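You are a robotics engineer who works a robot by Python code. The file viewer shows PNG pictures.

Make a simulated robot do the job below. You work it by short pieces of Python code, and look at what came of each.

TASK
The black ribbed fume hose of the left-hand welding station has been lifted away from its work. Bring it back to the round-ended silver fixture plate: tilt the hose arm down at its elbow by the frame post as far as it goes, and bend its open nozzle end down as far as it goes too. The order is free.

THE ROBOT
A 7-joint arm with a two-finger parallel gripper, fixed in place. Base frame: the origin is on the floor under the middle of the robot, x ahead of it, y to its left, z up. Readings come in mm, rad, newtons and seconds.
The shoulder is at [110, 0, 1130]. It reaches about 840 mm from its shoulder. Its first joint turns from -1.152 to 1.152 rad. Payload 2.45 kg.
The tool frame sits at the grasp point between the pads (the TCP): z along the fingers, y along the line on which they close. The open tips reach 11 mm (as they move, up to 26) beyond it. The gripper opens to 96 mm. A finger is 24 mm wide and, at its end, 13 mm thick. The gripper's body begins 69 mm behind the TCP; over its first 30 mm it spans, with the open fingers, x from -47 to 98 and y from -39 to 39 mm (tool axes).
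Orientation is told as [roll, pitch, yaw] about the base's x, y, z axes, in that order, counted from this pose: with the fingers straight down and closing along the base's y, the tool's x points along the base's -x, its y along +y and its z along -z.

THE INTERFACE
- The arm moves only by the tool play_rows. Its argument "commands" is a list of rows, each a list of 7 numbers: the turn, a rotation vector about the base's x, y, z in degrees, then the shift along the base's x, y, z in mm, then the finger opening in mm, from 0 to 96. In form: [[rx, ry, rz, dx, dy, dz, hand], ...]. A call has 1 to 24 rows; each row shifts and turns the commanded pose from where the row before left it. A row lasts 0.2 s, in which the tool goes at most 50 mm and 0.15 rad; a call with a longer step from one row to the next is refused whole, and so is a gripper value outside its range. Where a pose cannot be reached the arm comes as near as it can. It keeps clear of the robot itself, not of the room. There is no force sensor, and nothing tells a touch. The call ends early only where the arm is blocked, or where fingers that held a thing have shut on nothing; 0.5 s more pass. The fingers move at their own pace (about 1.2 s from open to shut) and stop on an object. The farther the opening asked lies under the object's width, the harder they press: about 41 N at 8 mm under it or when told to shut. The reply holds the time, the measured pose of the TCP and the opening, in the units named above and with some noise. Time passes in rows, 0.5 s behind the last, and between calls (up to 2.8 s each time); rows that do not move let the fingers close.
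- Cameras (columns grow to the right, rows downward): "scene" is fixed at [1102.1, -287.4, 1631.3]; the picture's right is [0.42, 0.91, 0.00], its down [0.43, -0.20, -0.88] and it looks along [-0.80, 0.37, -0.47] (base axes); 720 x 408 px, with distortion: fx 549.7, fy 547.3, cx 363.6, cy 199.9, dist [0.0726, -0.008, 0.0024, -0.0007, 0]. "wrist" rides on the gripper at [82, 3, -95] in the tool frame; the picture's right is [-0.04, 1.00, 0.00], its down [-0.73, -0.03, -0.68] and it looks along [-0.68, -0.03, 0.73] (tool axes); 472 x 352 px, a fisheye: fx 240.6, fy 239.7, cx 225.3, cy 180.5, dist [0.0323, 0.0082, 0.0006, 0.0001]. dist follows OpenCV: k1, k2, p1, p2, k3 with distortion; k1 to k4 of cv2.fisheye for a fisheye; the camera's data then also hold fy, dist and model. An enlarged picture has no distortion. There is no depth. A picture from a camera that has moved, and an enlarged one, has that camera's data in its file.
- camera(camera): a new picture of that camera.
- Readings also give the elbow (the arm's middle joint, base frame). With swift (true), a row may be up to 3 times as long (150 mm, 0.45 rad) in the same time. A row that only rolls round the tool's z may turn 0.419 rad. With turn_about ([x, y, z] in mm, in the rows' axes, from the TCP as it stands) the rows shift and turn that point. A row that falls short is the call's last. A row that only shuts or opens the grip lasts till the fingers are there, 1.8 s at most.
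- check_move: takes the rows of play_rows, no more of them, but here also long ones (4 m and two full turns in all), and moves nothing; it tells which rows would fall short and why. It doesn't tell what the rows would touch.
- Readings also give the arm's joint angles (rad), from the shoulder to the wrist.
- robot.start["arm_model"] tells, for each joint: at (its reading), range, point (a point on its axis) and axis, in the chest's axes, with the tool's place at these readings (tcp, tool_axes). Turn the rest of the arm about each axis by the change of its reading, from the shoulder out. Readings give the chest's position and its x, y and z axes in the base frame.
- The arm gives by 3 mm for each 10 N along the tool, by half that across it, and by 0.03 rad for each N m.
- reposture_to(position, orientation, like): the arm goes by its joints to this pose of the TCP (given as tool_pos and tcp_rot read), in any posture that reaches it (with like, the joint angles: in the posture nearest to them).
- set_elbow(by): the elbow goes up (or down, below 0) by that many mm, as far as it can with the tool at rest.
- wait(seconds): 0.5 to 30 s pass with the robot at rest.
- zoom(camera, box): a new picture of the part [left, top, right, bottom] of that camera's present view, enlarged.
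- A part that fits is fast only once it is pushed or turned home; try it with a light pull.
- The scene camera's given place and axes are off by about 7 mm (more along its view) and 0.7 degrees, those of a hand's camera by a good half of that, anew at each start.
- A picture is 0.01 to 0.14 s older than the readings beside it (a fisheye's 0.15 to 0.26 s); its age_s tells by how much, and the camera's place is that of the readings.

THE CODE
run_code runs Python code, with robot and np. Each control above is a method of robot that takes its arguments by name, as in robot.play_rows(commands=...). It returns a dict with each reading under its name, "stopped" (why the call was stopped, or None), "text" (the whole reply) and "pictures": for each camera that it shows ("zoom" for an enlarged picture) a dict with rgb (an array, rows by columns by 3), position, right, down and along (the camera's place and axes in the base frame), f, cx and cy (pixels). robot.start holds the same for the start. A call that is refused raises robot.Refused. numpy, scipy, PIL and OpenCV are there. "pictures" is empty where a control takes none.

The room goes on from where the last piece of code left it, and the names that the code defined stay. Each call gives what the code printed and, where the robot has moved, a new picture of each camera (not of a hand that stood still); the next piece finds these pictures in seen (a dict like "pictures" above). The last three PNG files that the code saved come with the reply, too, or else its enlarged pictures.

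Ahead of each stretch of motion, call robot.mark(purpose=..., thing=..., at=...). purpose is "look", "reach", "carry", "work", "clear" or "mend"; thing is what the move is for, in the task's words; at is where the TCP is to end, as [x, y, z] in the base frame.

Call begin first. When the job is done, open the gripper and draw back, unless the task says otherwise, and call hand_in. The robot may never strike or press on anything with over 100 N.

Request:
begin()

```text
The code runs in /workdir/runs/start0.
clock: 0.0
tool_pos: [361.4, -19.2, 1338.2]
tcp_rot: [0.001, -0.001, -0.002]
width: 95.7
joint angles: [0.042, -0.176, -0.024, 1.485, -0.005, 1.833, -0.068]
elbow: [80.2, -0.6, 1450.6]
chest position: [109.1, 0.0, 1130.1]
chest axes: [[1.0, 0.0, 0.0], [0.0, 1.0, 0.0], [0.0, 0.0, 1.0]]
at 0 s; pictures: scene, wrist
```

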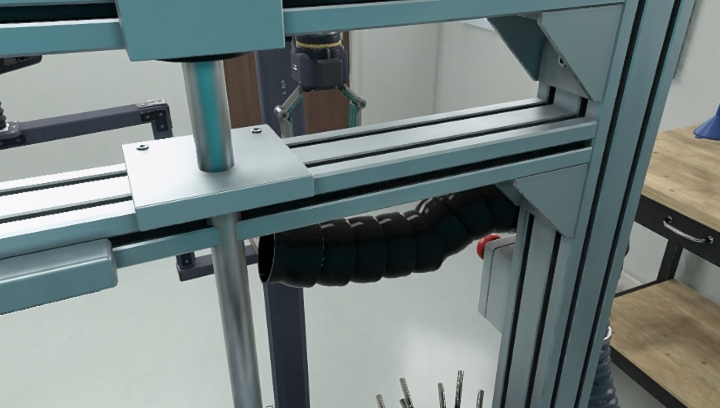

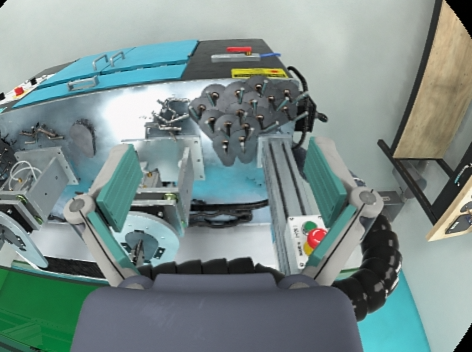

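```python
from PIL import Image
s=robot.start
for k,v in s.items():
    if k not in('pictures',):
        print(k,v)
for c,p in s['pictures'].items():
    print(c,{k:v for k,v in p.items() if k!='rgb'})
    im=Image.fromarray(p['rgb']); im=im.resize((im.width*3 if c=='wrist' else im.width*2,im.height*3 if c=='wrist' else im.height*2),Image.LANCZOS); im.save(c+'0.png')
```

```text
stopped None
text clock: 0.0
tool_pos: [361.4, -19.2, 1338.2]
tcp_rot: [0.001, -0.001, -0.002]
width: 95.7
joint angles: [0.042, -0.176, -0.024, 1.485, -0.005, 1.833, -0.068]
elbow: [80.2, -0.6, 1450.6]
chest position: [109.1, 0.0, 1130.1]
chest axes: [[1.0, 0.0, 0.0], [0.0, 1.0, 0.0], [0.0, 0.0, 1.0]]
clock 0.0
tool_pos [361.4, -19.2, 1338.2]
tcp_rot [0.001, -0.001, -0.002]
width 95.7
joint angles [0.042, -0.176, -0.024, 1.485, -0.005, 1.833, -0.068]
elbow [80.2, -0.6, 1450.6]
chest position [109.1, 0.0, 1130.1]
chest axes [[1.0, 0.0, 0.0], [0.0, 1.0, 0.0], [0.0, 0.0, 1.0]]
arm_model {'at': [0.04259, -0.17541, -0.02426, 1.48458, -0.00436, 1.83242, -0.06754], 'range': [[-1.11701, 1.11701], [-1.46608, 2.05949], [-2.56563, 2.56563], [0.03491, 2.56563], [-2.86234, 2.86234], [-2.00713, 2.00713], [-3.00197, 3.00197]], 'point': [[0.0, 0.0, -116.0], [0.0, 0.0, 0.0], [-16.9, 0.7, 95.2], [-28.9, 0.6, 322.3], [55.7, -5.3, 373.8], [250.7, -18.5, 426.1], [250.7, -18.5, 361.1]], 'axis': [[0.0, 0.0, -1.0], [0.0426, 0.9991, 0.0], [-0.1744, 0.0074, 0.9846], [0.0663, 0.9978, 0.0042], [0.9638, -0.0652, 0.2586], [0.0675, 0.9977, 0.0], [0.0, 0.0, -1.0]], 'slides': [False, False, False, False, False, False, False], 'tcp': [250.7, -18.5, 209.5], 'tool_axes': [[-1.0, 0.0, 0.0], [0.0, 1.0, 0.0], [0.0, 0.0, -1.0]]}
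scene {'position': array([1102.1, -287.4, 1631.3]), 'right': array([0.4204, 0.9073, 0.    ]), 'down': array([ 0.4297, -0.1991, -0.8808]), 'along': array([-0.7991,  0.3703, -0.4736]), 'f': 549.7, 'cx': 363.6, 'cy': 199.9, 'fy': 547.3, 'dist': array([ 0.0726, -0.008 ,  0.0024, -0.0007,  0.    ]), 'model': 'radial', 'age_s': 0.038}
wrist {'position': array([ 276.9,  -15.8, 1435.1]), 'right': array([ 0.0395,  0.9992, -0.    ]), 'down': array([ 0.7325, -0.0289,  0.6802]), 'along': array([ 0.6796, -0.0269, -0.7331]), 'f': 240.6, 'cx': 225.3, 'cy': 180.5, 'fy': 239.7, 'dist': array([0.0323, 0.0082, 0.0006, 0.0001]), 'model': 'fisheye', 'age_s': 0.207}
at 0 s; pictures: scene0.png, wrist0.png
```

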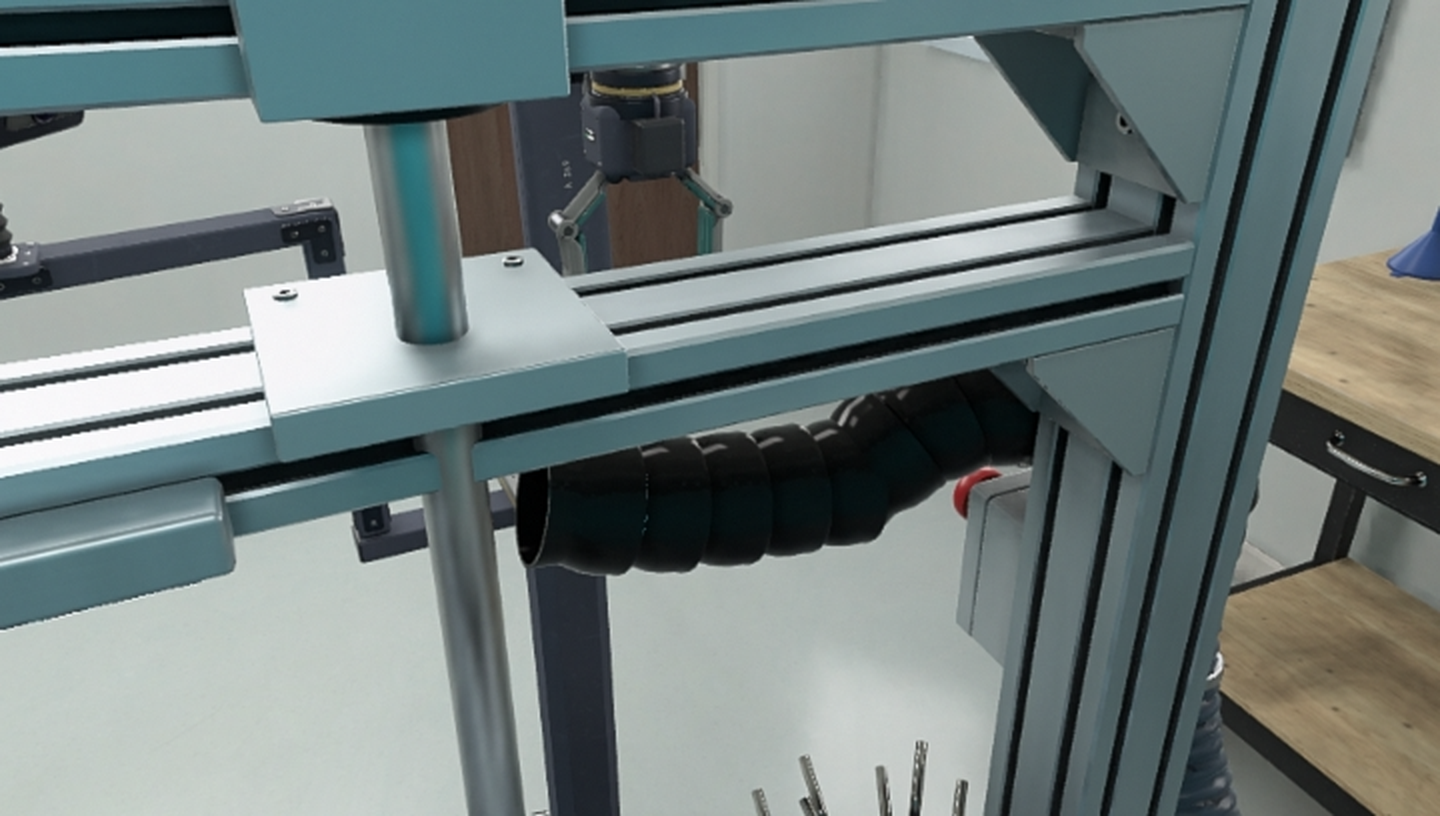

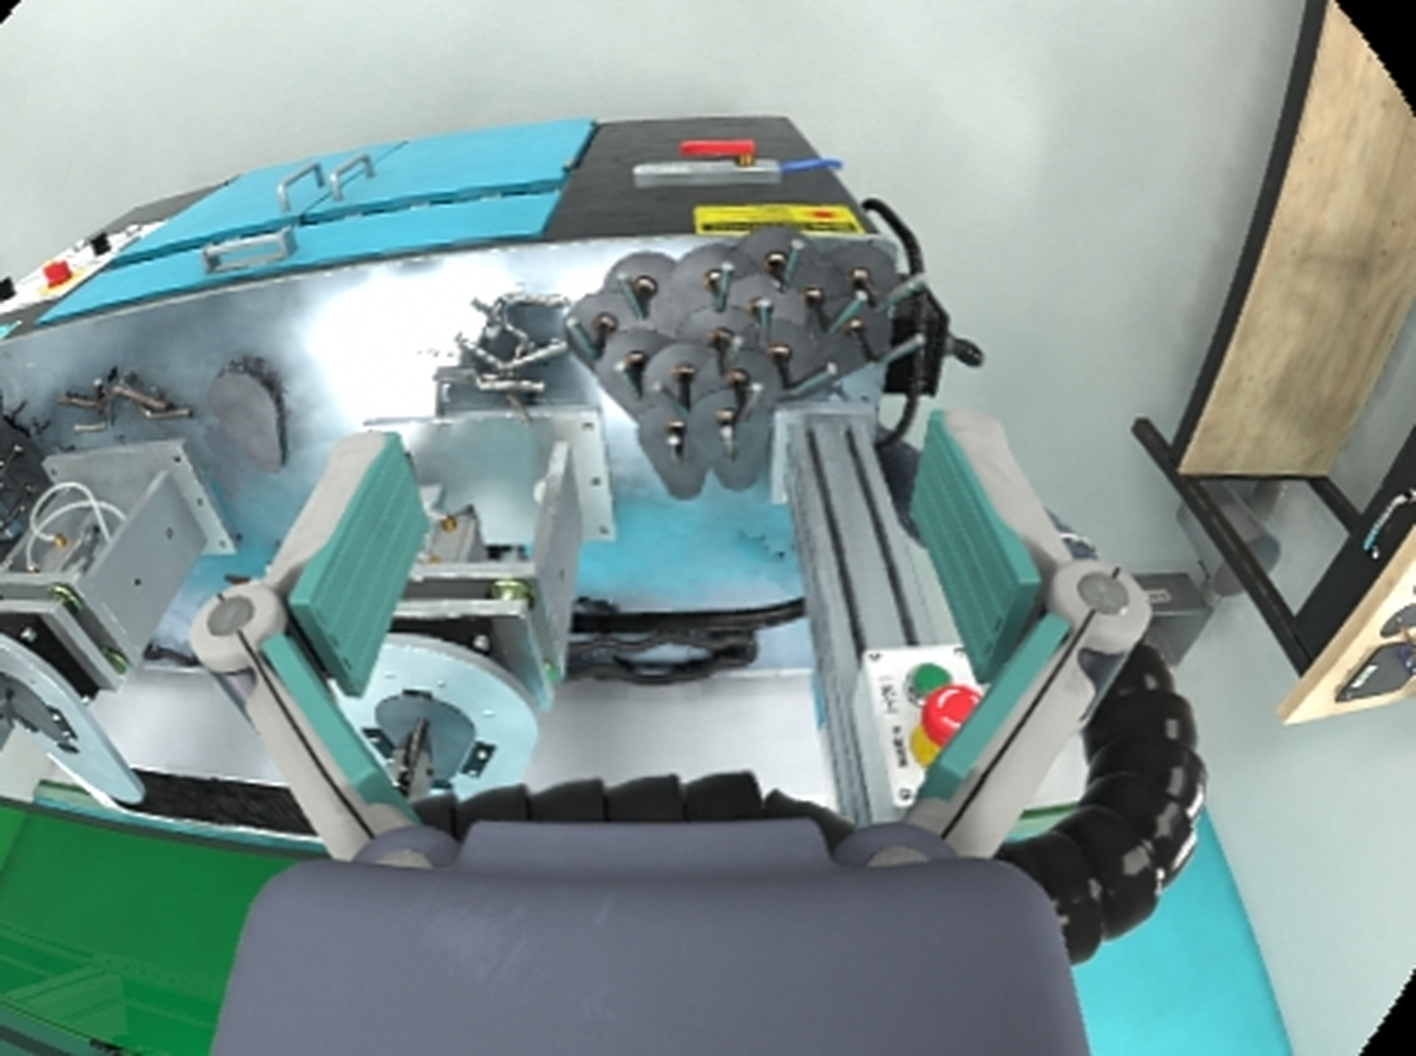

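```python
z1=robot.zoom(camera='scene',box=[240,160,560,341])['pictures']['zoom']
Image.fromarray(z1['rgb']).save('z1.png'); print(z1['rgb'].shape,{k:v for k,v in z1.items() if k!='rgb'})
z2=robot.zoom(camera='wrist',box=[100,170,300,320])['pictures']['zoom']
Image.fromarray(z2['rgb']).save('z2.png'); print(z2['rgb'].shape,{k:v for k,v in z2.items() if k!='rgb'})
z3=robot.zoom(camera='wrist',box=[250,170,450,330])['pictures']['zoom']
Image.fromarray(z3['rgb']).save('z3.png'); print(z3['rgb'].shape,{k:v for k,v in z3.items() if k!='rgb'})
```

```text
(411, 720, 3) {'position': array([1102.1, -287.4, 1631.3]), 'right': array([0.4204, 0.9073, 0.    ]), 'down': array([ 0.4297, -0.1991, -0.8808]), 'along': array([-0.7991,  0.3703, -0.4736]), 'f': 1245.1, 'cx': 278.7, 'cy': 91.6, 'age_s': 0.038}
(472, 472, 3) {'position': array([ 276.9,  -15.8, 1435.1]), 'right': array([ 0.0395,  0.9992, -0.    ]), 'down': array([ 0.7325, -0.0289,  0.6802]), 'along': array([ 0.6796, -0.0269, -0.7331]), 'f': 473.5, 'cx': 302.5, 'cy': 78.0, 'age_s': 0.207}
(472, 472, 3) {'position': array([ 276.9,  -15.8, 1435.1]), 'right': array([ 0.0395,  0.9992, -0.    ]), 'down': array([ 0.7325, -0.0289,  0.6802]), 'along': array([ 0.6796, -0.0269, -0.7331]), 'f': 332.6, 'cx': -34.5, 'cy': 76.8, 'age_s': 0.207}
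at 0 s; pictures: z1.png, z2.png, z3.png
```

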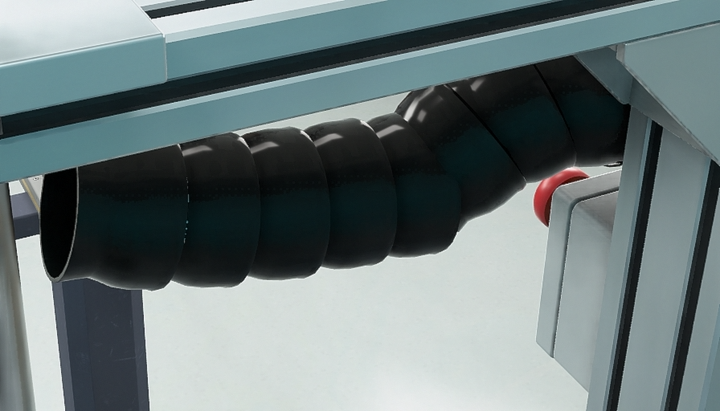

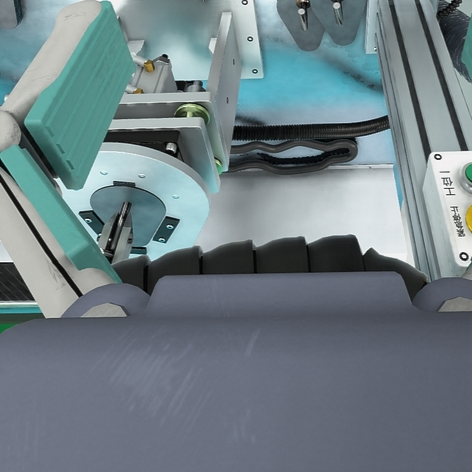

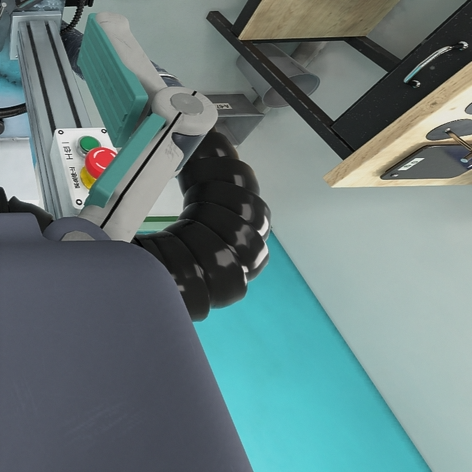

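```python
import cv2
np.set_printoptions(precision=3,suppress=True)
def ray(p,u,v):
    fy=p.get('fy',p['f'])
    K=np.array([[p['f'],0,p['cx']],[0,fy,p['cy']],[0,0,1.]])
    pt=np.array([[[u,v]]],float)
    m=p.get('model')
    if m=='fisheye': x,y=cv2.fisheye.undistortPoints(pt,K,np.array(p['dist'],float))[0,0]
    elif m=='radial': x,y=cv2.undistortPoints(pt,K,np.array(p['dist'],float))[0,0]
    else: x,y=(u-p['cx'])/p['f'],(v-p['cy'])/fy
    d=x*np.array(p['right'])+y*np.array(p['down'])+np.array(p['along'])
    return np.array(p['position'],float),d/np.linalg.norm(d)
def proj(p,P):
    P=np.atleast_2d(P).astype(float)-p['position']
    c=np.stack([P@p['right'],P@p['down'],P@p['along']],1)
    fy=p.get('fy',p['f']); m=p.get('model')
    if m=='fisheye':
        r=np.hypot(c[:,0],c[:,1]); th=np.arctan2(r,c[:,2]); k=p['dist']
        td=th*(1+k[0]*th**2+k[1]*th**4+k[2]*th**6+k[3]*th**8)
        x=c[:,0]/r*td;y=c[:,1]/r*td
    else:
        x=c[:,0]/c[:,2];y=c[:,1]/c[:,2]
        if m=='radial':
            k=p['dist'];r2=x*x+y*y;f=1+k[0]*r2+k[1]*r2**2+k[4]*r2**3
            x,y=x*f+2*k[2]*x*y+k[3]*(r2+2*x*x),y*f+k[2]*(r2+2*y*y)+2*k[3]*x*y
    return np.stack([x*p['f']+p['cx'],y*fy+p['cy']],1)
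def tri(*rs):
    A=np.zeros((3,3));b=np.zeros(3)
    for o,d in rs:
        M=np.eye(3)-np.outer(d,d);A+=M;b+=M@o
    P=np.linalg.solve(A,b)
    return P,[round(float(np.linalg.norm(np.cross(P-o,d))),1) for o,d in rs]
S0=robot.start['pictures']['scene'];W0=robot.start['pictures']['wrist']
print('estop',tri(ray(z1,562,198),ray(z3,101,162)))
for a,b in [((165,288),(148,258)),((240,284),(200,247)),((315,274),(252,241)),((385,262),(305,237)),((450,250),(358,236))]:
    print(tri(ray(z1,*a),ray(z2,*b)))
print(proj(S0,[[361.4,-19.2,1338.2],[361.4,-19.2,1407]]))
for b in ([250,200,370,300],[370,170,530,290]):
    z=robot.zoom(camera='scene',box=b)['pictures']['zoom']
    im=(255*(z['rgb']/255.)**0.5).astype(np.uint8)
    Image.fromarray(im).resize((im.shape[1]*2,im.shape[0]*2),Image.LANCZOS).save(f'g{b[0]}.png')
```

```text
estop (array([ 609.587,  125.276, 1225.3  ]), [1.0, 1.0])
(array([ 630.343, -141.088, 1259.006]), [10.1, 10.1])
(array([ 633.897, -102.623, 1250.025]), [9.9, 9.9])
(array([ 637.864,  -62.11 , 1244.707]), [9.8, 9.8])
(array([ 640.794,  -20.597, 1240.781]), [8.3, 8.3])
(array([ 643.634,   20.762, 1238.453]), [5.6, 5.6])
[[318.462 124.986]
 [316.526  80.111]]
at 0 s; pictures: g250.png, g370.png
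```

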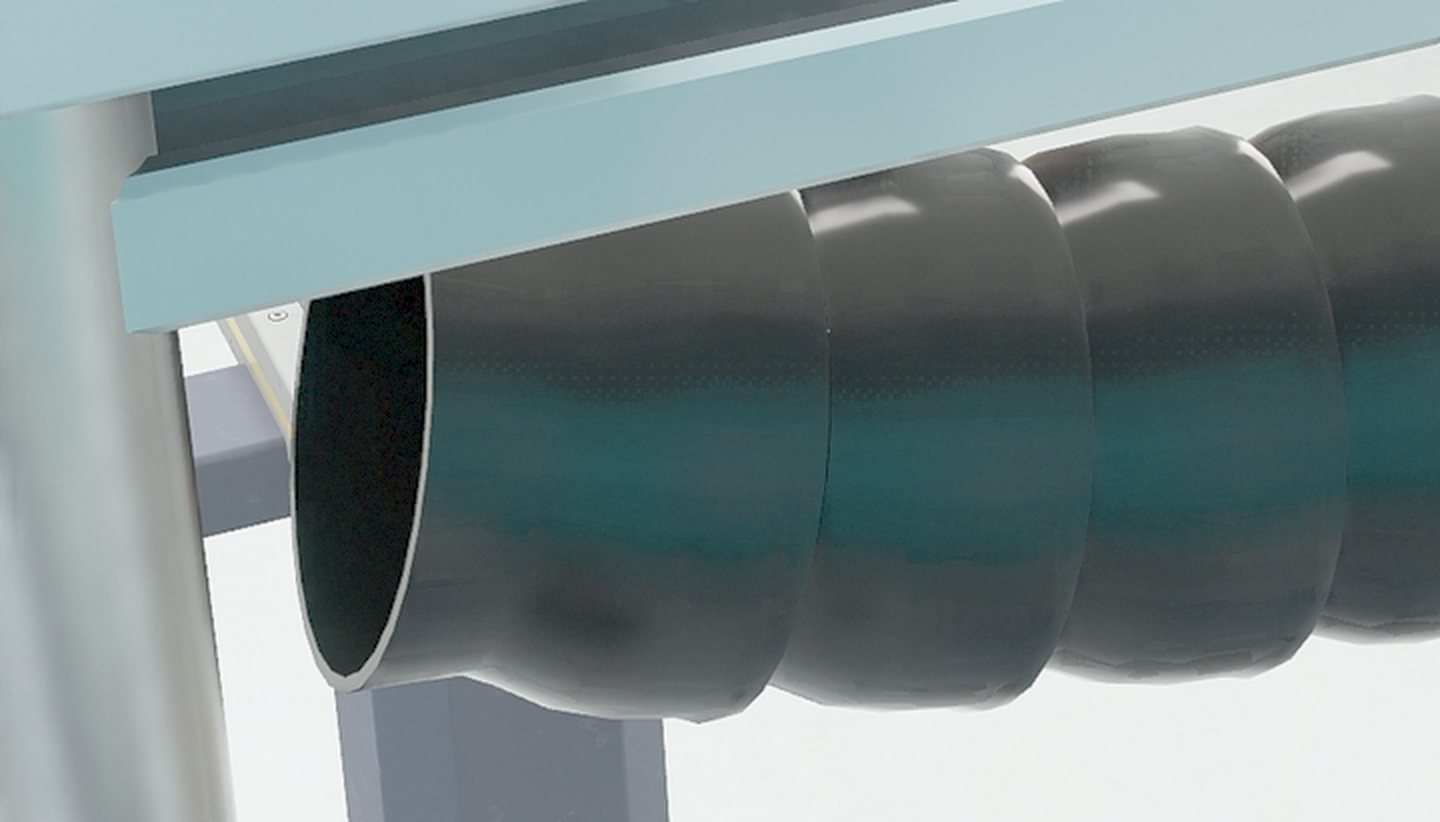

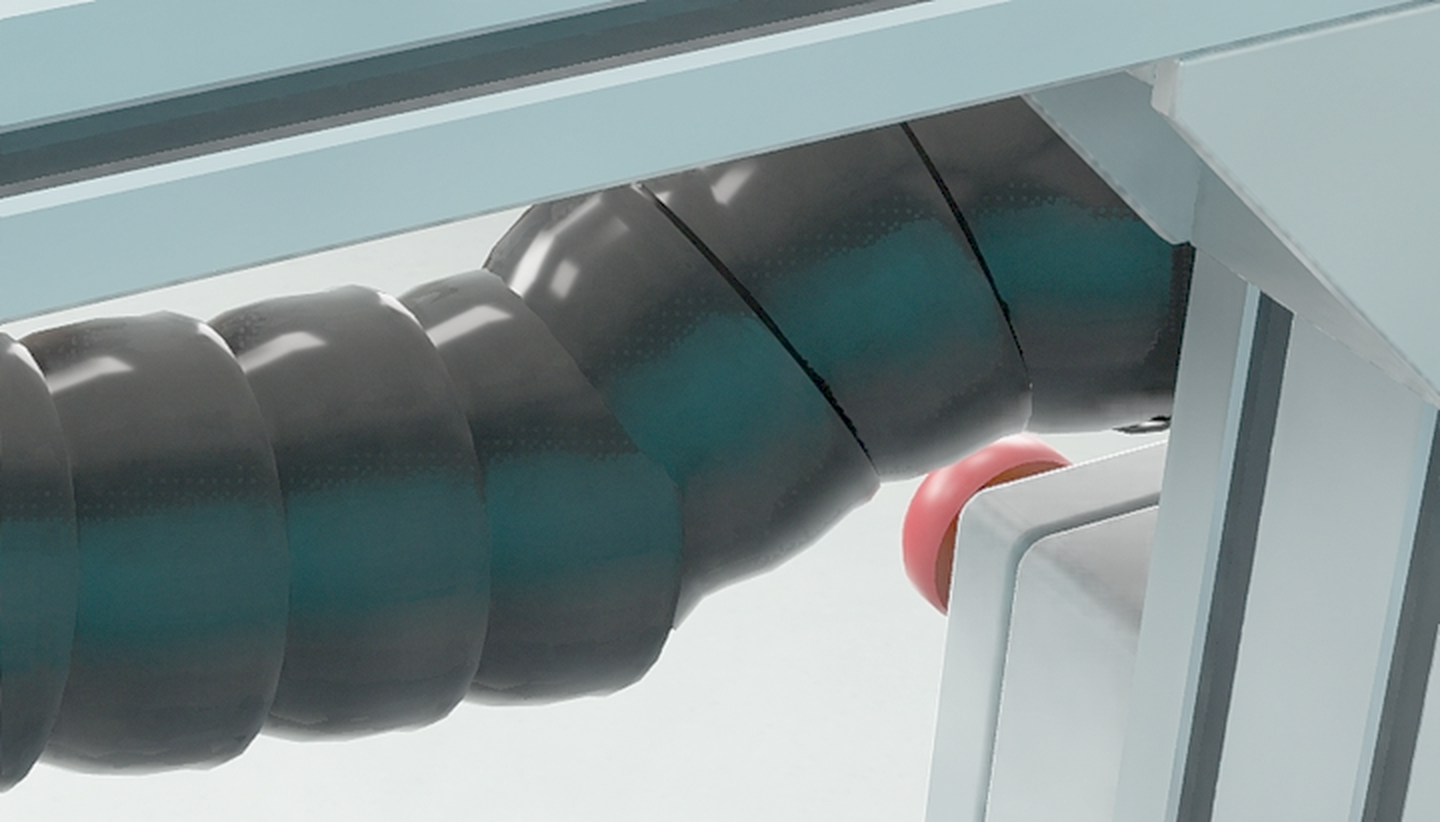

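```python
from scipy.spatial.transform import Rotation as Rot, Slerp
R_ref=np.diag([-1.,1,-1])
def Rof(rpy): return Rot.from_euler('xyz',rpy).as_matrix()@R_ref
cmdP=np.array([360.6,-18.9,1338.9]); cmdR=R_ref.copy()
def rows_for(poses,P0=None,R0=None):
    P=cmdP.copy() if P0 is None else P0; R=cmdR.copy() if R0 is None else R0; rows=[]
    for p,r,w in poses:
        rv=np.degrees(Rot.from_matrix(r@R.T).as_rotvec())
        rows.append([float(x) for x in (*rv,*(np.array(p)-P),w)]); P=np.array(p,float);R=r
    return rows
def interp(P0,R0,P1,R1,ts,w0=96,w1=96):
    sl=Slerp([0,1],Rot.from_matrix([R0,R1]))
    return [(P0+(np.array(P1)-P0)*t,sl(t).as_matrix(),w0+(w1-w0)*t) for t in ts]
def cam_at(P,R):
    c=dict(W0); c['position']=P+R@np.array([82,3,-95.])
    for k in('right','down','along'): c[k]=R@(R_ref.T@W0[k])
    return c
Rg=np.array([[0,-1,0],[0,0,-1],[1,0,0.]]).T
print(np.linalg.det(Rg))
# rough centre line from apparent width
for (u,v,w) in [(215,211,152),(290,203,150),(360,193,147),(480,142,136),(550,115,128)]:
    o,d=ray(z1,u,v); t=72*1245/w/(d@z1['along']); print(o+d*t)
Ppre=np.array([470,-80,1300.])
path=interp(cmdP,cmdR,Ppre,Rg,np.arange(1,17)/16)
pts=np.array([[640,-170,1280],[620,30,1280],[570,130,1290],[600,280,1250],[680,280,1100],[720,-150,1050]])
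for i in (3,5,7,9,11,15):
    c=cam_at(path[i][0],path[i][1]); print(i,c['position'],c['along'],proj(c,pts).round().tolist())
print(robot.check_move(commands=rows_for(path))['text'])
```

```text
1.0
[ 642.45  -107.652 1302.183]
[ 649.806  -71.83  1301.177]
[ 652.884  -35.35  1298.754]
[ 631.656   48.047 1295.638]
[ 612.28   107.759 1288.035]
3 [ 280.875  -35.595 1394.681] [ 0.87   0.023 -0.493] [[125.0, 191.0], [243.0, 237.0], [317.0, 259.0], [379.0, 264.0], [358.0, 207.0], [189.0, 127.0]]
5 [ 286.646  -51.372 1373.774] [ 0.926  0.094 -0.365] [[128.0, 148.0], [239.0, 219.0], [306.0, 258.0], [364.0, 274.0], [356.0, 211.0], [206.0, 91.0]]
7 [ 296.3   -70.45 1353.45] [ 0.951  0.191 -0.244] [[138.0, 107.0], [238.0, 202.0], [295.0, 257.0], [345.0, 281.0], [354.0, 215.0], [232.0, 59.0]]
9 [ 310.111  -92.05  1334.761] [ 0.942  0.306 -0.138] [[155.0, 70.0], [239.0, 189.0], [282.0, 255.0], [324.0, 284.0], [349.0, 221.0], [264.0, 34.0]]
11 [ 328.07  -115.219 1318.65 ] [ 0.901  0.431 -0.054] [[178.0, 37.0], [241.0, 177.0], [268.0, 252.0], [301.0, 283.0], [341.0, 225.0], [304.0, 18.0]]
15 [ 375. -162. 1297.] [0.733 0.68  0.027] [[242.0, -11.0], [244.0, 160.0], [238.0, 236.0], [257.0, 264.0], [319.0, 229.0], [393.0, 23.0]]
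every row is in reach
at 0 s; pictures: scene, wrist
```

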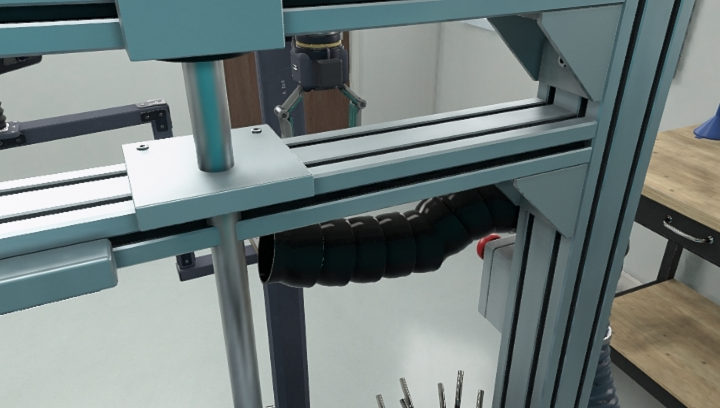

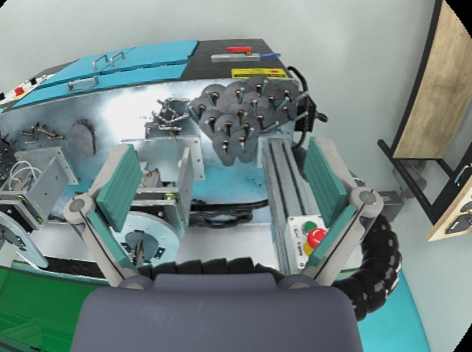

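```python
log=[]
def play(poses,**kw):
    global cmdP,cmdR
    r=robot.play_rows(commands=rows_for(poses),**kw)
    cmdP=np.array(poses[-1][0],float);cmdR=poses[-1][1]
    P=np.array(r['tool_pos']);R=Rof(r['tcp_rot'])
    print('stopped',r['stopped'],'pos',P,'err',P-cmdP,'roterr',Rot.from_matrix(R@cmdR.T).as_rotvec(),'w',r['width'],'q',r['joint angles'],'elbow',r['elbow'])
    if r['stopped']: print(r['text'])
    log.append((cmdP.copy(),cmdR.copy(),r))
    return r
R1=Rot.from_euler('y',-65,degrees=True).as_matrix()@R_ref
P1=np.array([425,-30,1325.])
robot.mark(purpose='reach',thing='black ribbed fume hose',at=P1.tolist())
r=play(interp(cmdP,cmdR,P1,R1,np.arange(1,9)/8))
W1=robot.camera(camera='wrist')['pictures']['wrist']
def show(p,name,k=3,g=1.0,rot=0):
    im=(255*(p['rgb']/255.)**g).astype(np.uint8)
    im=Image.fromarray(im).resize((int(im.shape[1]*k),int(im.shape[0]*k)),Image.LANCZOS)
    if rot: im=im.rotate(rot,expand=True)
    im.save(name)
show(W1,'w1.png',3,0.8)
```

```text
stopped None pos [ 424.7  -28.6 1326.3] err [-0.3  1.4  1.3] roterr [-0.002 -0.003  0.   ] w 95.7 q [-0.017, -0.67, -0.113, 2.272, 0.087, 0.407, -0.176] elbow [-68.4, -5.5, 1401.1]
at 2 s; pictures: scene, wrist, w1.png
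```

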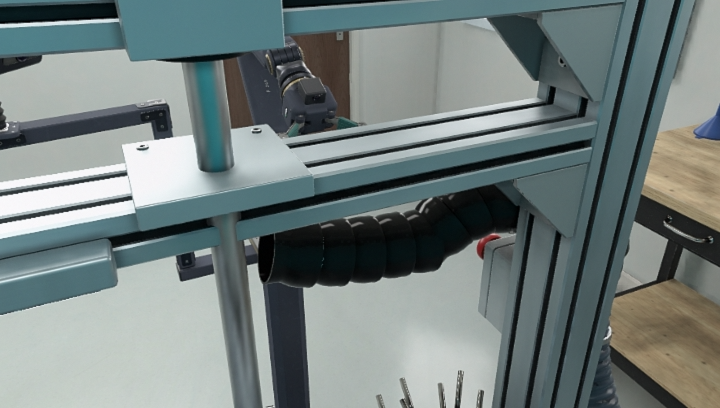

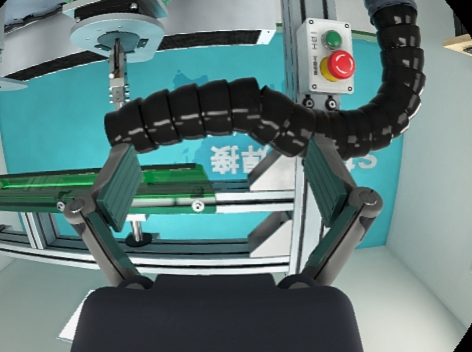

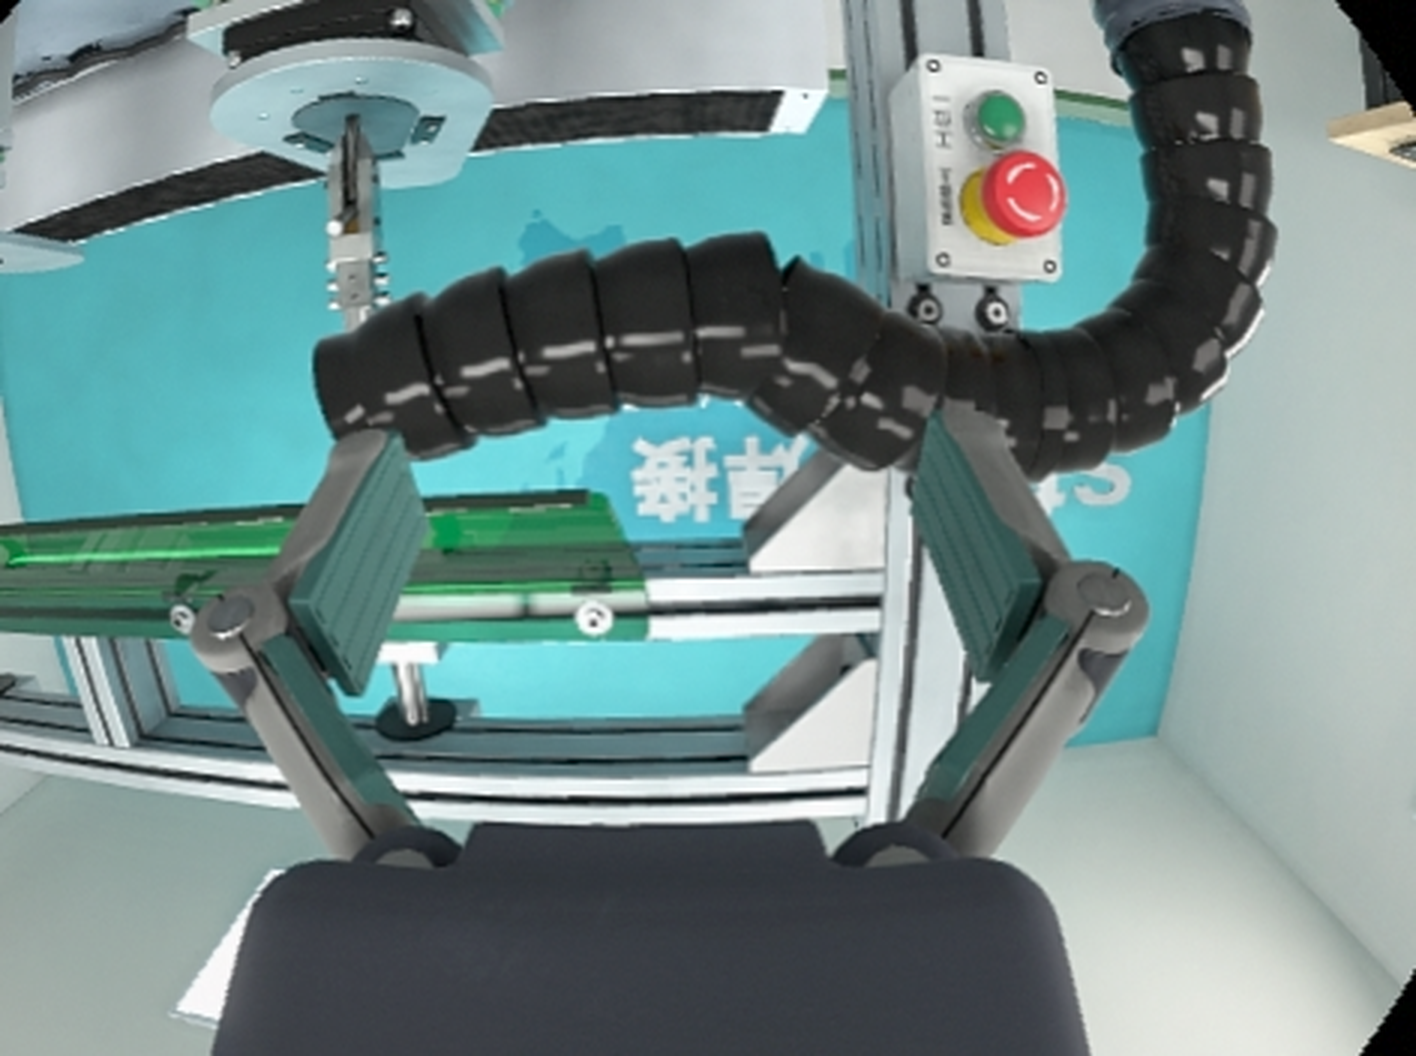

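```python
A1=robot.zoom(camera='wrist',box=[300,0,460,170])['pictures']['zoom']
A2=robot.zoom(camera='wrist',box=[200,30,360,190])['pictures']['zoom']
A3=robot.zoom(camera='wrist',box=[60,0,260,220])['pictures']['zoom']
for n,a in(('a1',A1),('a2',A2),('a3',A3)):
    show(a,n+'.png',2,0.6); print(a['rgb'].shape,{k:v for k,v in a.items() if k!='rgb'})
```

```text
(472, 472, 3) {'position': array([ 304.9,  -26.3, 1290.5]), 'right': array([0.017, 0.999, 0.034]), 'down': array([-0.308, -0.028,  0.951]), 'along': array([ 0.951, -0.026,  0.307]), 'f': 224.8, 'cx': -10.4, 'cy': 482.0, 'age_s': 0.197}
(472, 472, 3) {'position': array([ 304.9,  -26.3, 1290.5]), 'right': array([0.017, 0.999, 0.034]), 'down': array([-0.308, -0.028,  0.951]), 'along': array([ 0.951, -0.026,  0.307]), 'f': 559.4, 'cx': 69.7, 'cy': 447.3, 'age_s': 0.197}
(472, 472, 3) {'position': array([ 304.9,  -26.3, 1290.5]), 'right': array([0.017, 0.999, 0.034]), 'down': array([-0.308, -0.028,  0.951]), 'along': array([ 0.951, -0.026,  0.307]), 'f': 363.7, 'cx': 387.0, 'cy': 401.2, 'age_s': 0.197}
at 2 s; pictures: a1.png, a2.png, a3.png
```

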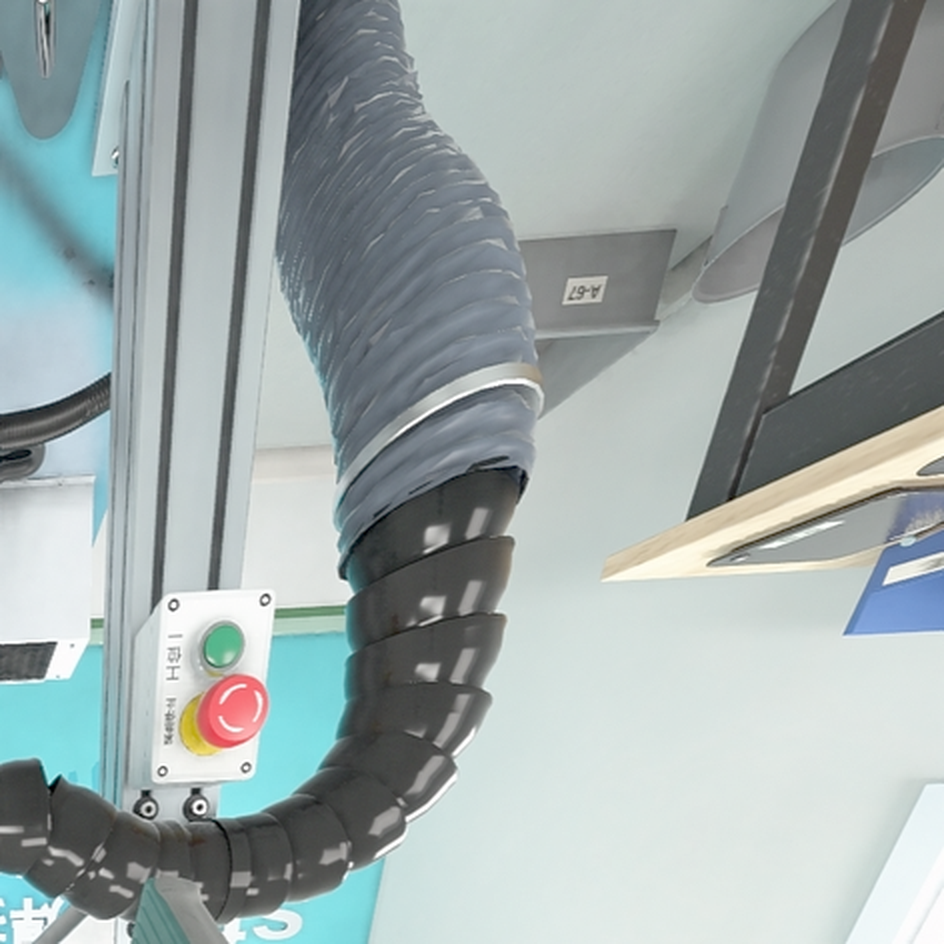

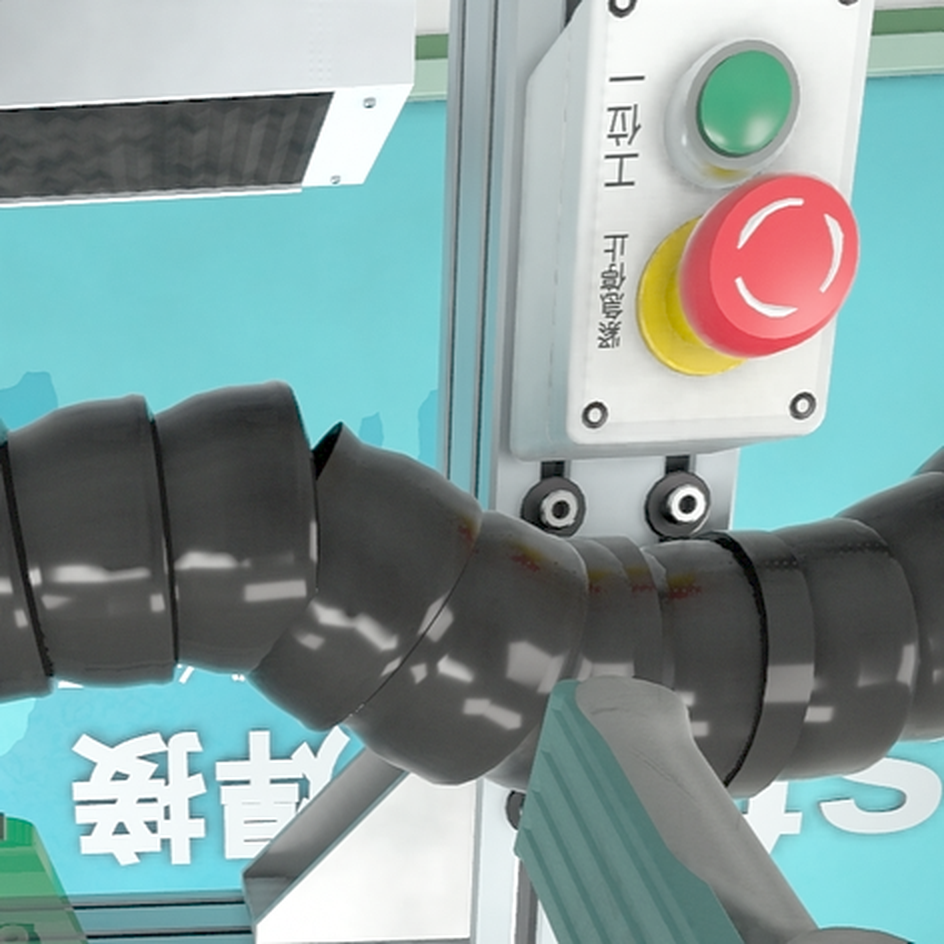

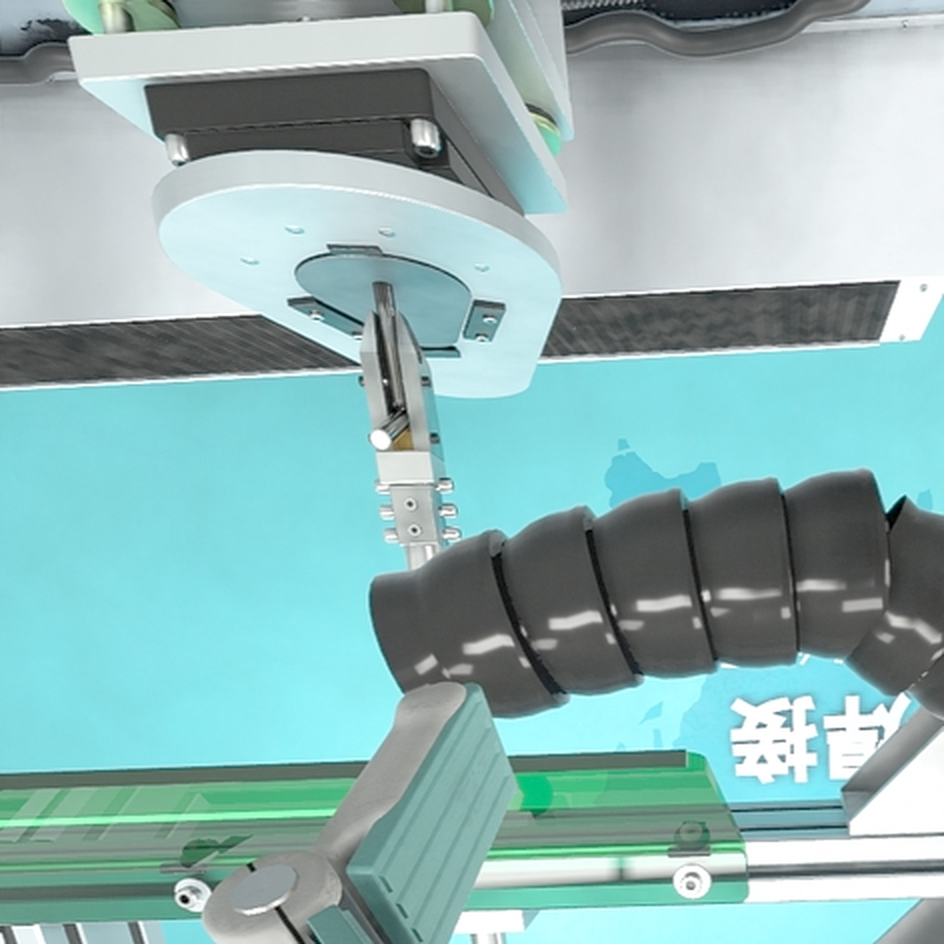

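```python
B1=robot.zoom(camera='wrist',box=[280,90,360,170])['pictures']['zoom']
B2=robot.zoom(camera='wrist',box=[225,70,315,160])['pictures']['zoom']
B3=robot.zoom(camera='wrist',box=[335,70,430,165])['pictures']['zoom']
for n,a in(('a1',B1),('a2',B2),('a3',B3)):
    show(a,n+'.png',2,0.5); print(a['rgb'].shape,{k:v for k,v in a.items() if k!='rgb'})
```

```text
(472, 472, 3) {'position': array([ 304.9,  -26.3, 1290.5]), 'right': array([0.017, 0.999, 0.034]), 'down': array([-0.308, -0.028,  0.951]), 'along': array([ 0.951, -0.026,  0.307]), 'f': 1127.9, 'cx': -260.8, 'cy': 508.2, 'age_s': 0.197}
(472, 472, 3) {'position': array([ 304.9,  -26.3, 1290.5]), 'right': array([0.017, 0.999, 0.034]), 'down': array([-0.308, -0.028,  0.951]), 'along': array([ 0.951, -0.026,  0.307]), 'f': 1097.8, 'cx': 7.8, 'cy': 566.1, 'age_s': 0.197}
(472, 472, 3) {'position': array([ 304.9,  -26.3, 1290.5]), 'right': array([0.017, 0.999, 0.034]), 'down': array([-0.308, -0.028,  0.951]), 'along': array([ 0.951, -0.026,  0.307]), 'f': 670.7, 'cx': -327.0, 'cy': 475.5, 'age_s': 0.197}
at 2 s; pictures: a1.png, a2.png, a3.png
```

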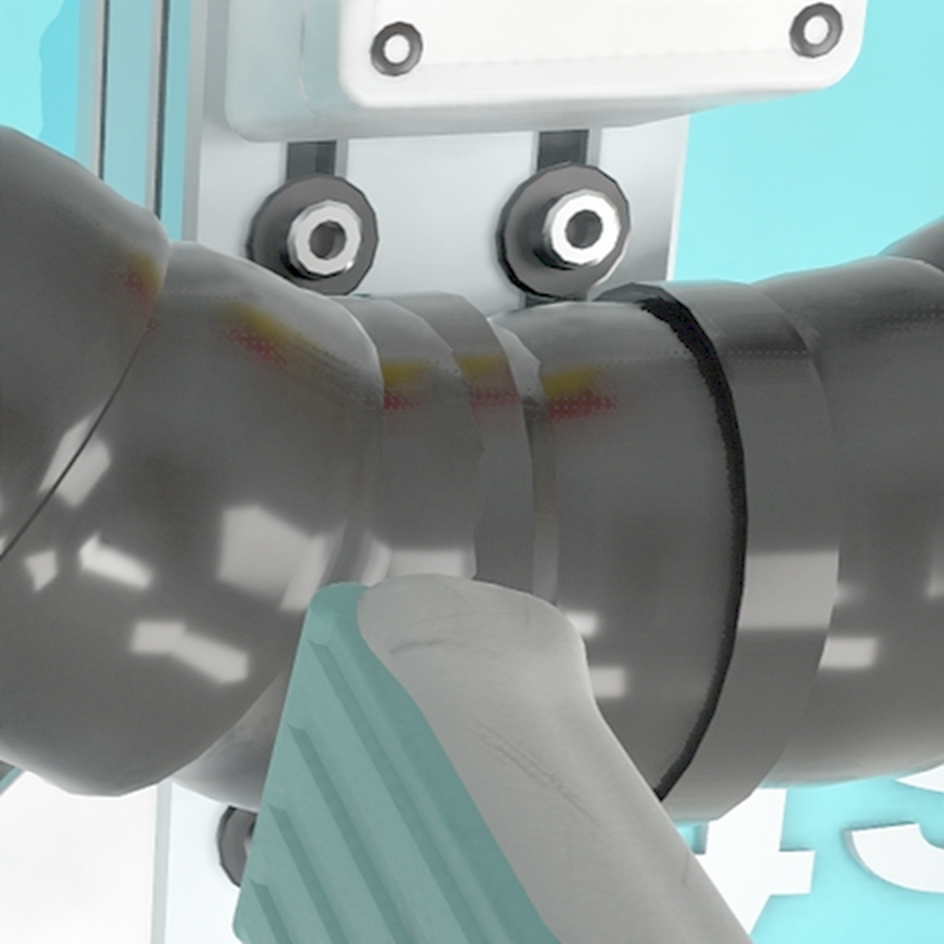

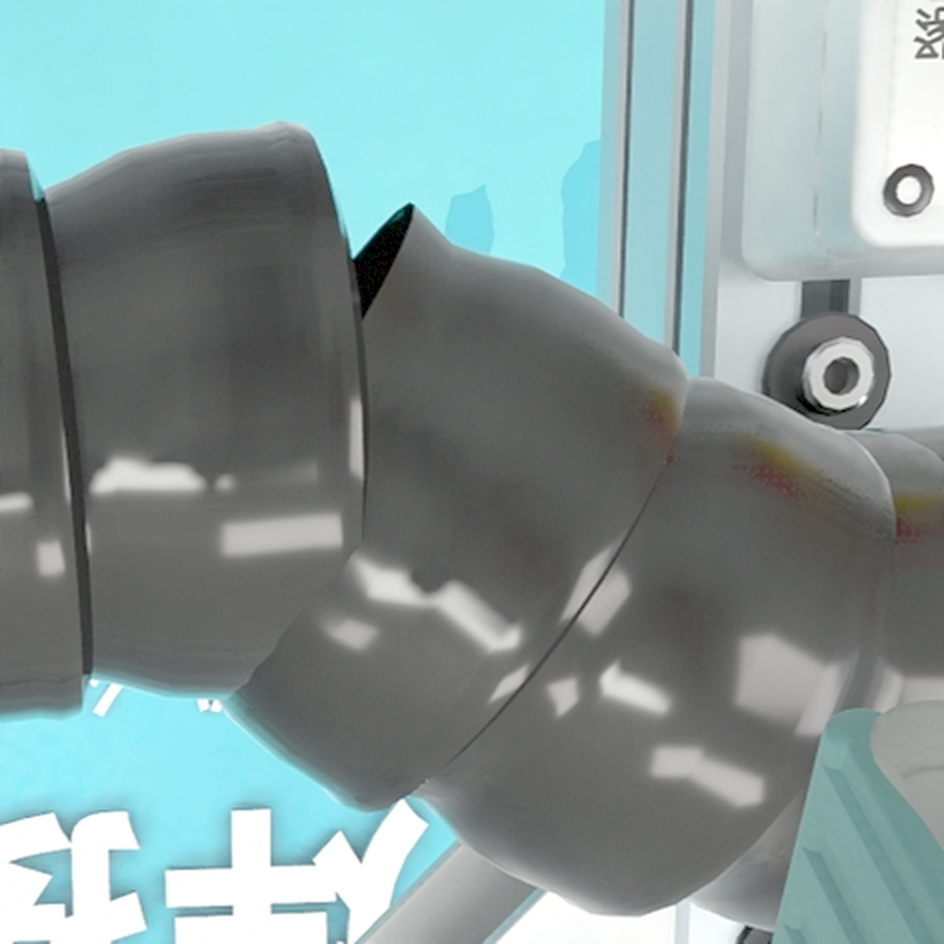

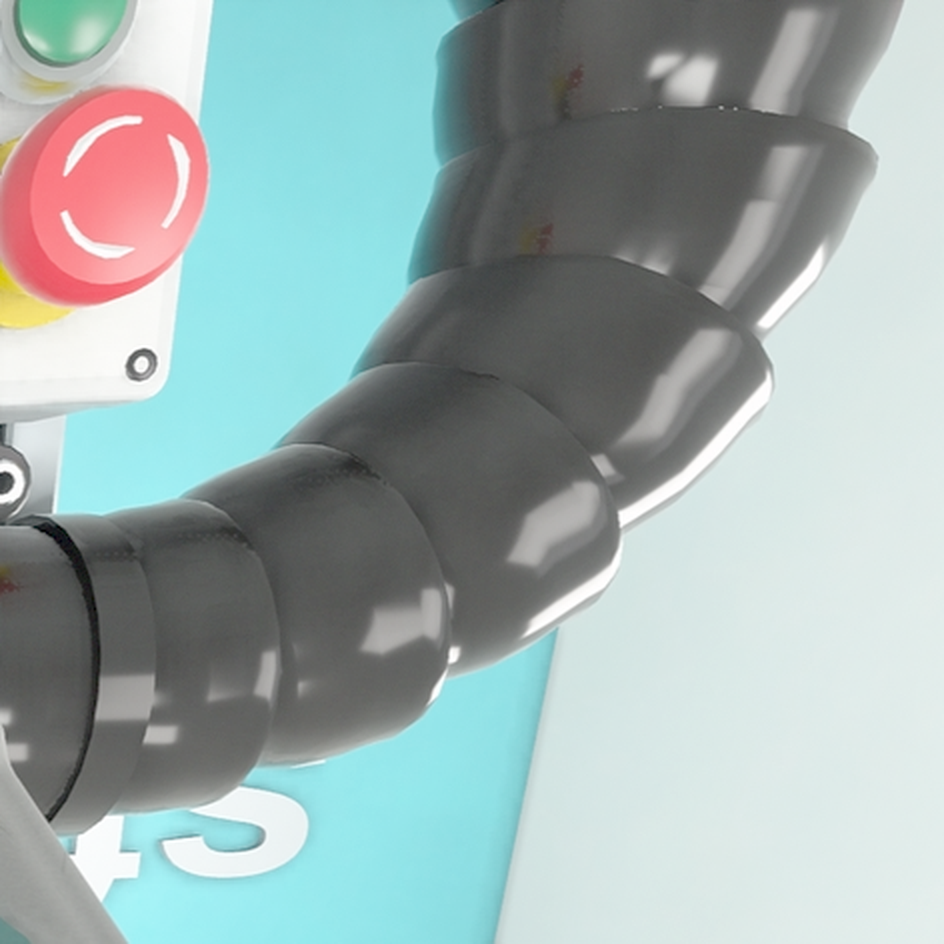

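```python
def mid(p,a,b,k=1):
    o,d1=ray(p,a[0]/k,a[1]/k);_,d2=ray(p,b[0]/k,b[1]/k);d=d1+d2
    return (o,d/np.linalg.norm(d)),np.arccos(d1@d2)
rings=[('mouth',A3,(375,577),(412,700),z1,(57,280),(68,152)),
('s1',A3,(497,531),(562,700),z1,(165,287),(168,135)),
('s2',A3,(588,507),(638,682),z1,(238,286),(235,133)),
('s3',A3,(681,490),(716,669),z1,(312,276),(298,127)),
('s4',A3,(777,479),(797,662),z1,(383,263),(360,120)),
('s5',A3,(870,471),(882,660),z1,(445,251),(420,112)),
('a2',B2,(688,375),(400,805),z1,(527,182),(440,80)),
('a1',B2,(860,440),(680,912),z1,(577,166),(535,45)),
]
C={}
for n,p,a,b,q,c,d in rings:
    r1,an1=mid(p,a,b,2);r2,an2=mid(q,c,d)
    P,e=tri(r1,r2);C[n]=P
    print(n,P,e,'D',2*np.sin(an1/2)*np.linalg.norm(P-r1[0]),2*np.sin(an2/2)*np.linalg.norm(P-r2[0]))
def atx(r,x): o,d=r; return o+d*(x-o[0])/d[0]
print('estop face',tri(ray(A2,780/2,257/2),ray(z3,102,163)))
print('estop',tri(ray(A2,768/2,265/2),ray(z1,562,198)))
print('box screw',tri(ray(A2,594/2,413/2),ray(z3,78,202)))
for n,(u,v) in dict(bolt1=(325,238),bolt2=(583,229),bolt3=(270,845)).items(): print(n,atx(ray(B1,u/2,v/2),680))
r1,an=mid(B1,(680,283),(715,820),2);print('strap',atx(r1,645),an*np.linalg.norm(atx(r1,645)-r1[0]))
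print('plate holes',tri(ray(A3,386/2,231/2),ray(z2,128,163)),tri(ray(A3,482/2,267/2),ray(z2,171,193)))
print('pin foot',tri(ray(A3,383/2,285/2),ray(z2,127,203)))
print('pin top',tri(ray(A3,380/2,438/2),ray(z2,106,256)))
print('clamp',tri(ray(A3,486/2,321/2),ray(z2,166,229)),tri(ray(A3,316/2,316/2),ray(z2,89,219)))
# upright view, rectified onto the plane x=640
def ortho(p,x,y0=-250,y1=320,z0=1000,z1_=1480,k=2.2,g=0.6):
    ys=np.arange(y1,y0,-1/k);zs=np.arange(z1_,z0,-1/k);Y,Z=np.meshgrid(ys,zs)
    uv=proj(p,np.stack([np.full(Y.size,x),Y.ravel(),Z.ravel()],1)).astype(np.float32)
    im=cv2.remap(p['rgb'],uv[:,0].reshape(Y.shape),uv[:,1].reshape(Y.shape),cv2.INTER_CUBIC)
    im=(255*(im/255.)**g).astype(np.uint8)
    for y in range(-200,301,50):
        u=int((y1-y)*k);cv2.line(im,(u,0),(u,im.shape[0]),(255,255,0),1);cv2.putText(im,str(y),(u+2,14),0,.5,(255,0,0),1)
    for z in range(1000,1481,50):
        v=int((z1_-z)*k);cv2.line(im,(0,v),(im.shape[1],v),(255,255,0),1);cv2.putText(im,str(z),(2,v-2),0,.5,(255,0,0),1)
    return im
Image.fromarray(ortho(W1,640)).save('o.png')
```

```text
mouth [ 616.933 -183.419 1309.911] [9.9, 9.9] D 50.79122357972845 59.362808357152254
s1 [ 639.617 -136.391 1308.483] [5.3, 5.3] D 75.96492380170271 70.22906245842074
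s2 [ 645.266 -101.389 1301.867] [3.5, 3.5] D 77.49263918683624 72.08926163369199
s3 [ 646.495  -64.118 1296.811] [2.1, 2.1] D 77.7006897126447 72.33073181618916
s4 [ 647.06   -25.871 1293.576] [0.3, 0.3] D 78.28164419661049 71.75916059342683
s5 [ 646.012   11.971 1291.093] [2.2, 2.2] D 79.96486431100813 71.78022451387555
a2 [ 643.256   42.917 1314.406] [4.3, 4.3] D 72.76805991927777 68.16104405311115
a1 [ 652.294   79.985 1327.407] [6.1, 6.1] D 74.21672488268474 65.5139130021796
estop face (array([ 595.493,  118.317, 1235.21 ]), [1.0, 1.0])
estop (array([ 614.701,  122.739, 1231.888]), [2.0, 2.0])
box screw (array([ 624.578,   90.198, 1264.35 ]), [1.7, 1.7])
bolt1 [ 680.      99.943 1287.588]
bolt2 [ 680.     139.791 1287.638]
bolt3 [ 680.      98.505 1384.922]
strap [ 645.     146.297 1334.134] 78.15200999542394
plate holes (array([ 633.454, -185.203, 1163.096]), [8.8, 8.8]) (array([ 695.941, -166.138, 1154.522]), [3.6, 3.6])
pin foot (array([ 714.198, -220.082, 1153.563]), [1.8, 1.8])
pin top (array([ 687.993, -216.908, 1225.218]), [2.7, 2.7])
clamp (array([ 765.492, -189.878, 1155.67 ]), [1.5, 1.5]) (array([ 736.838, -268.134, 1158.238]), [1.5, 1.5])
at 2 s; pictures: o.png
```

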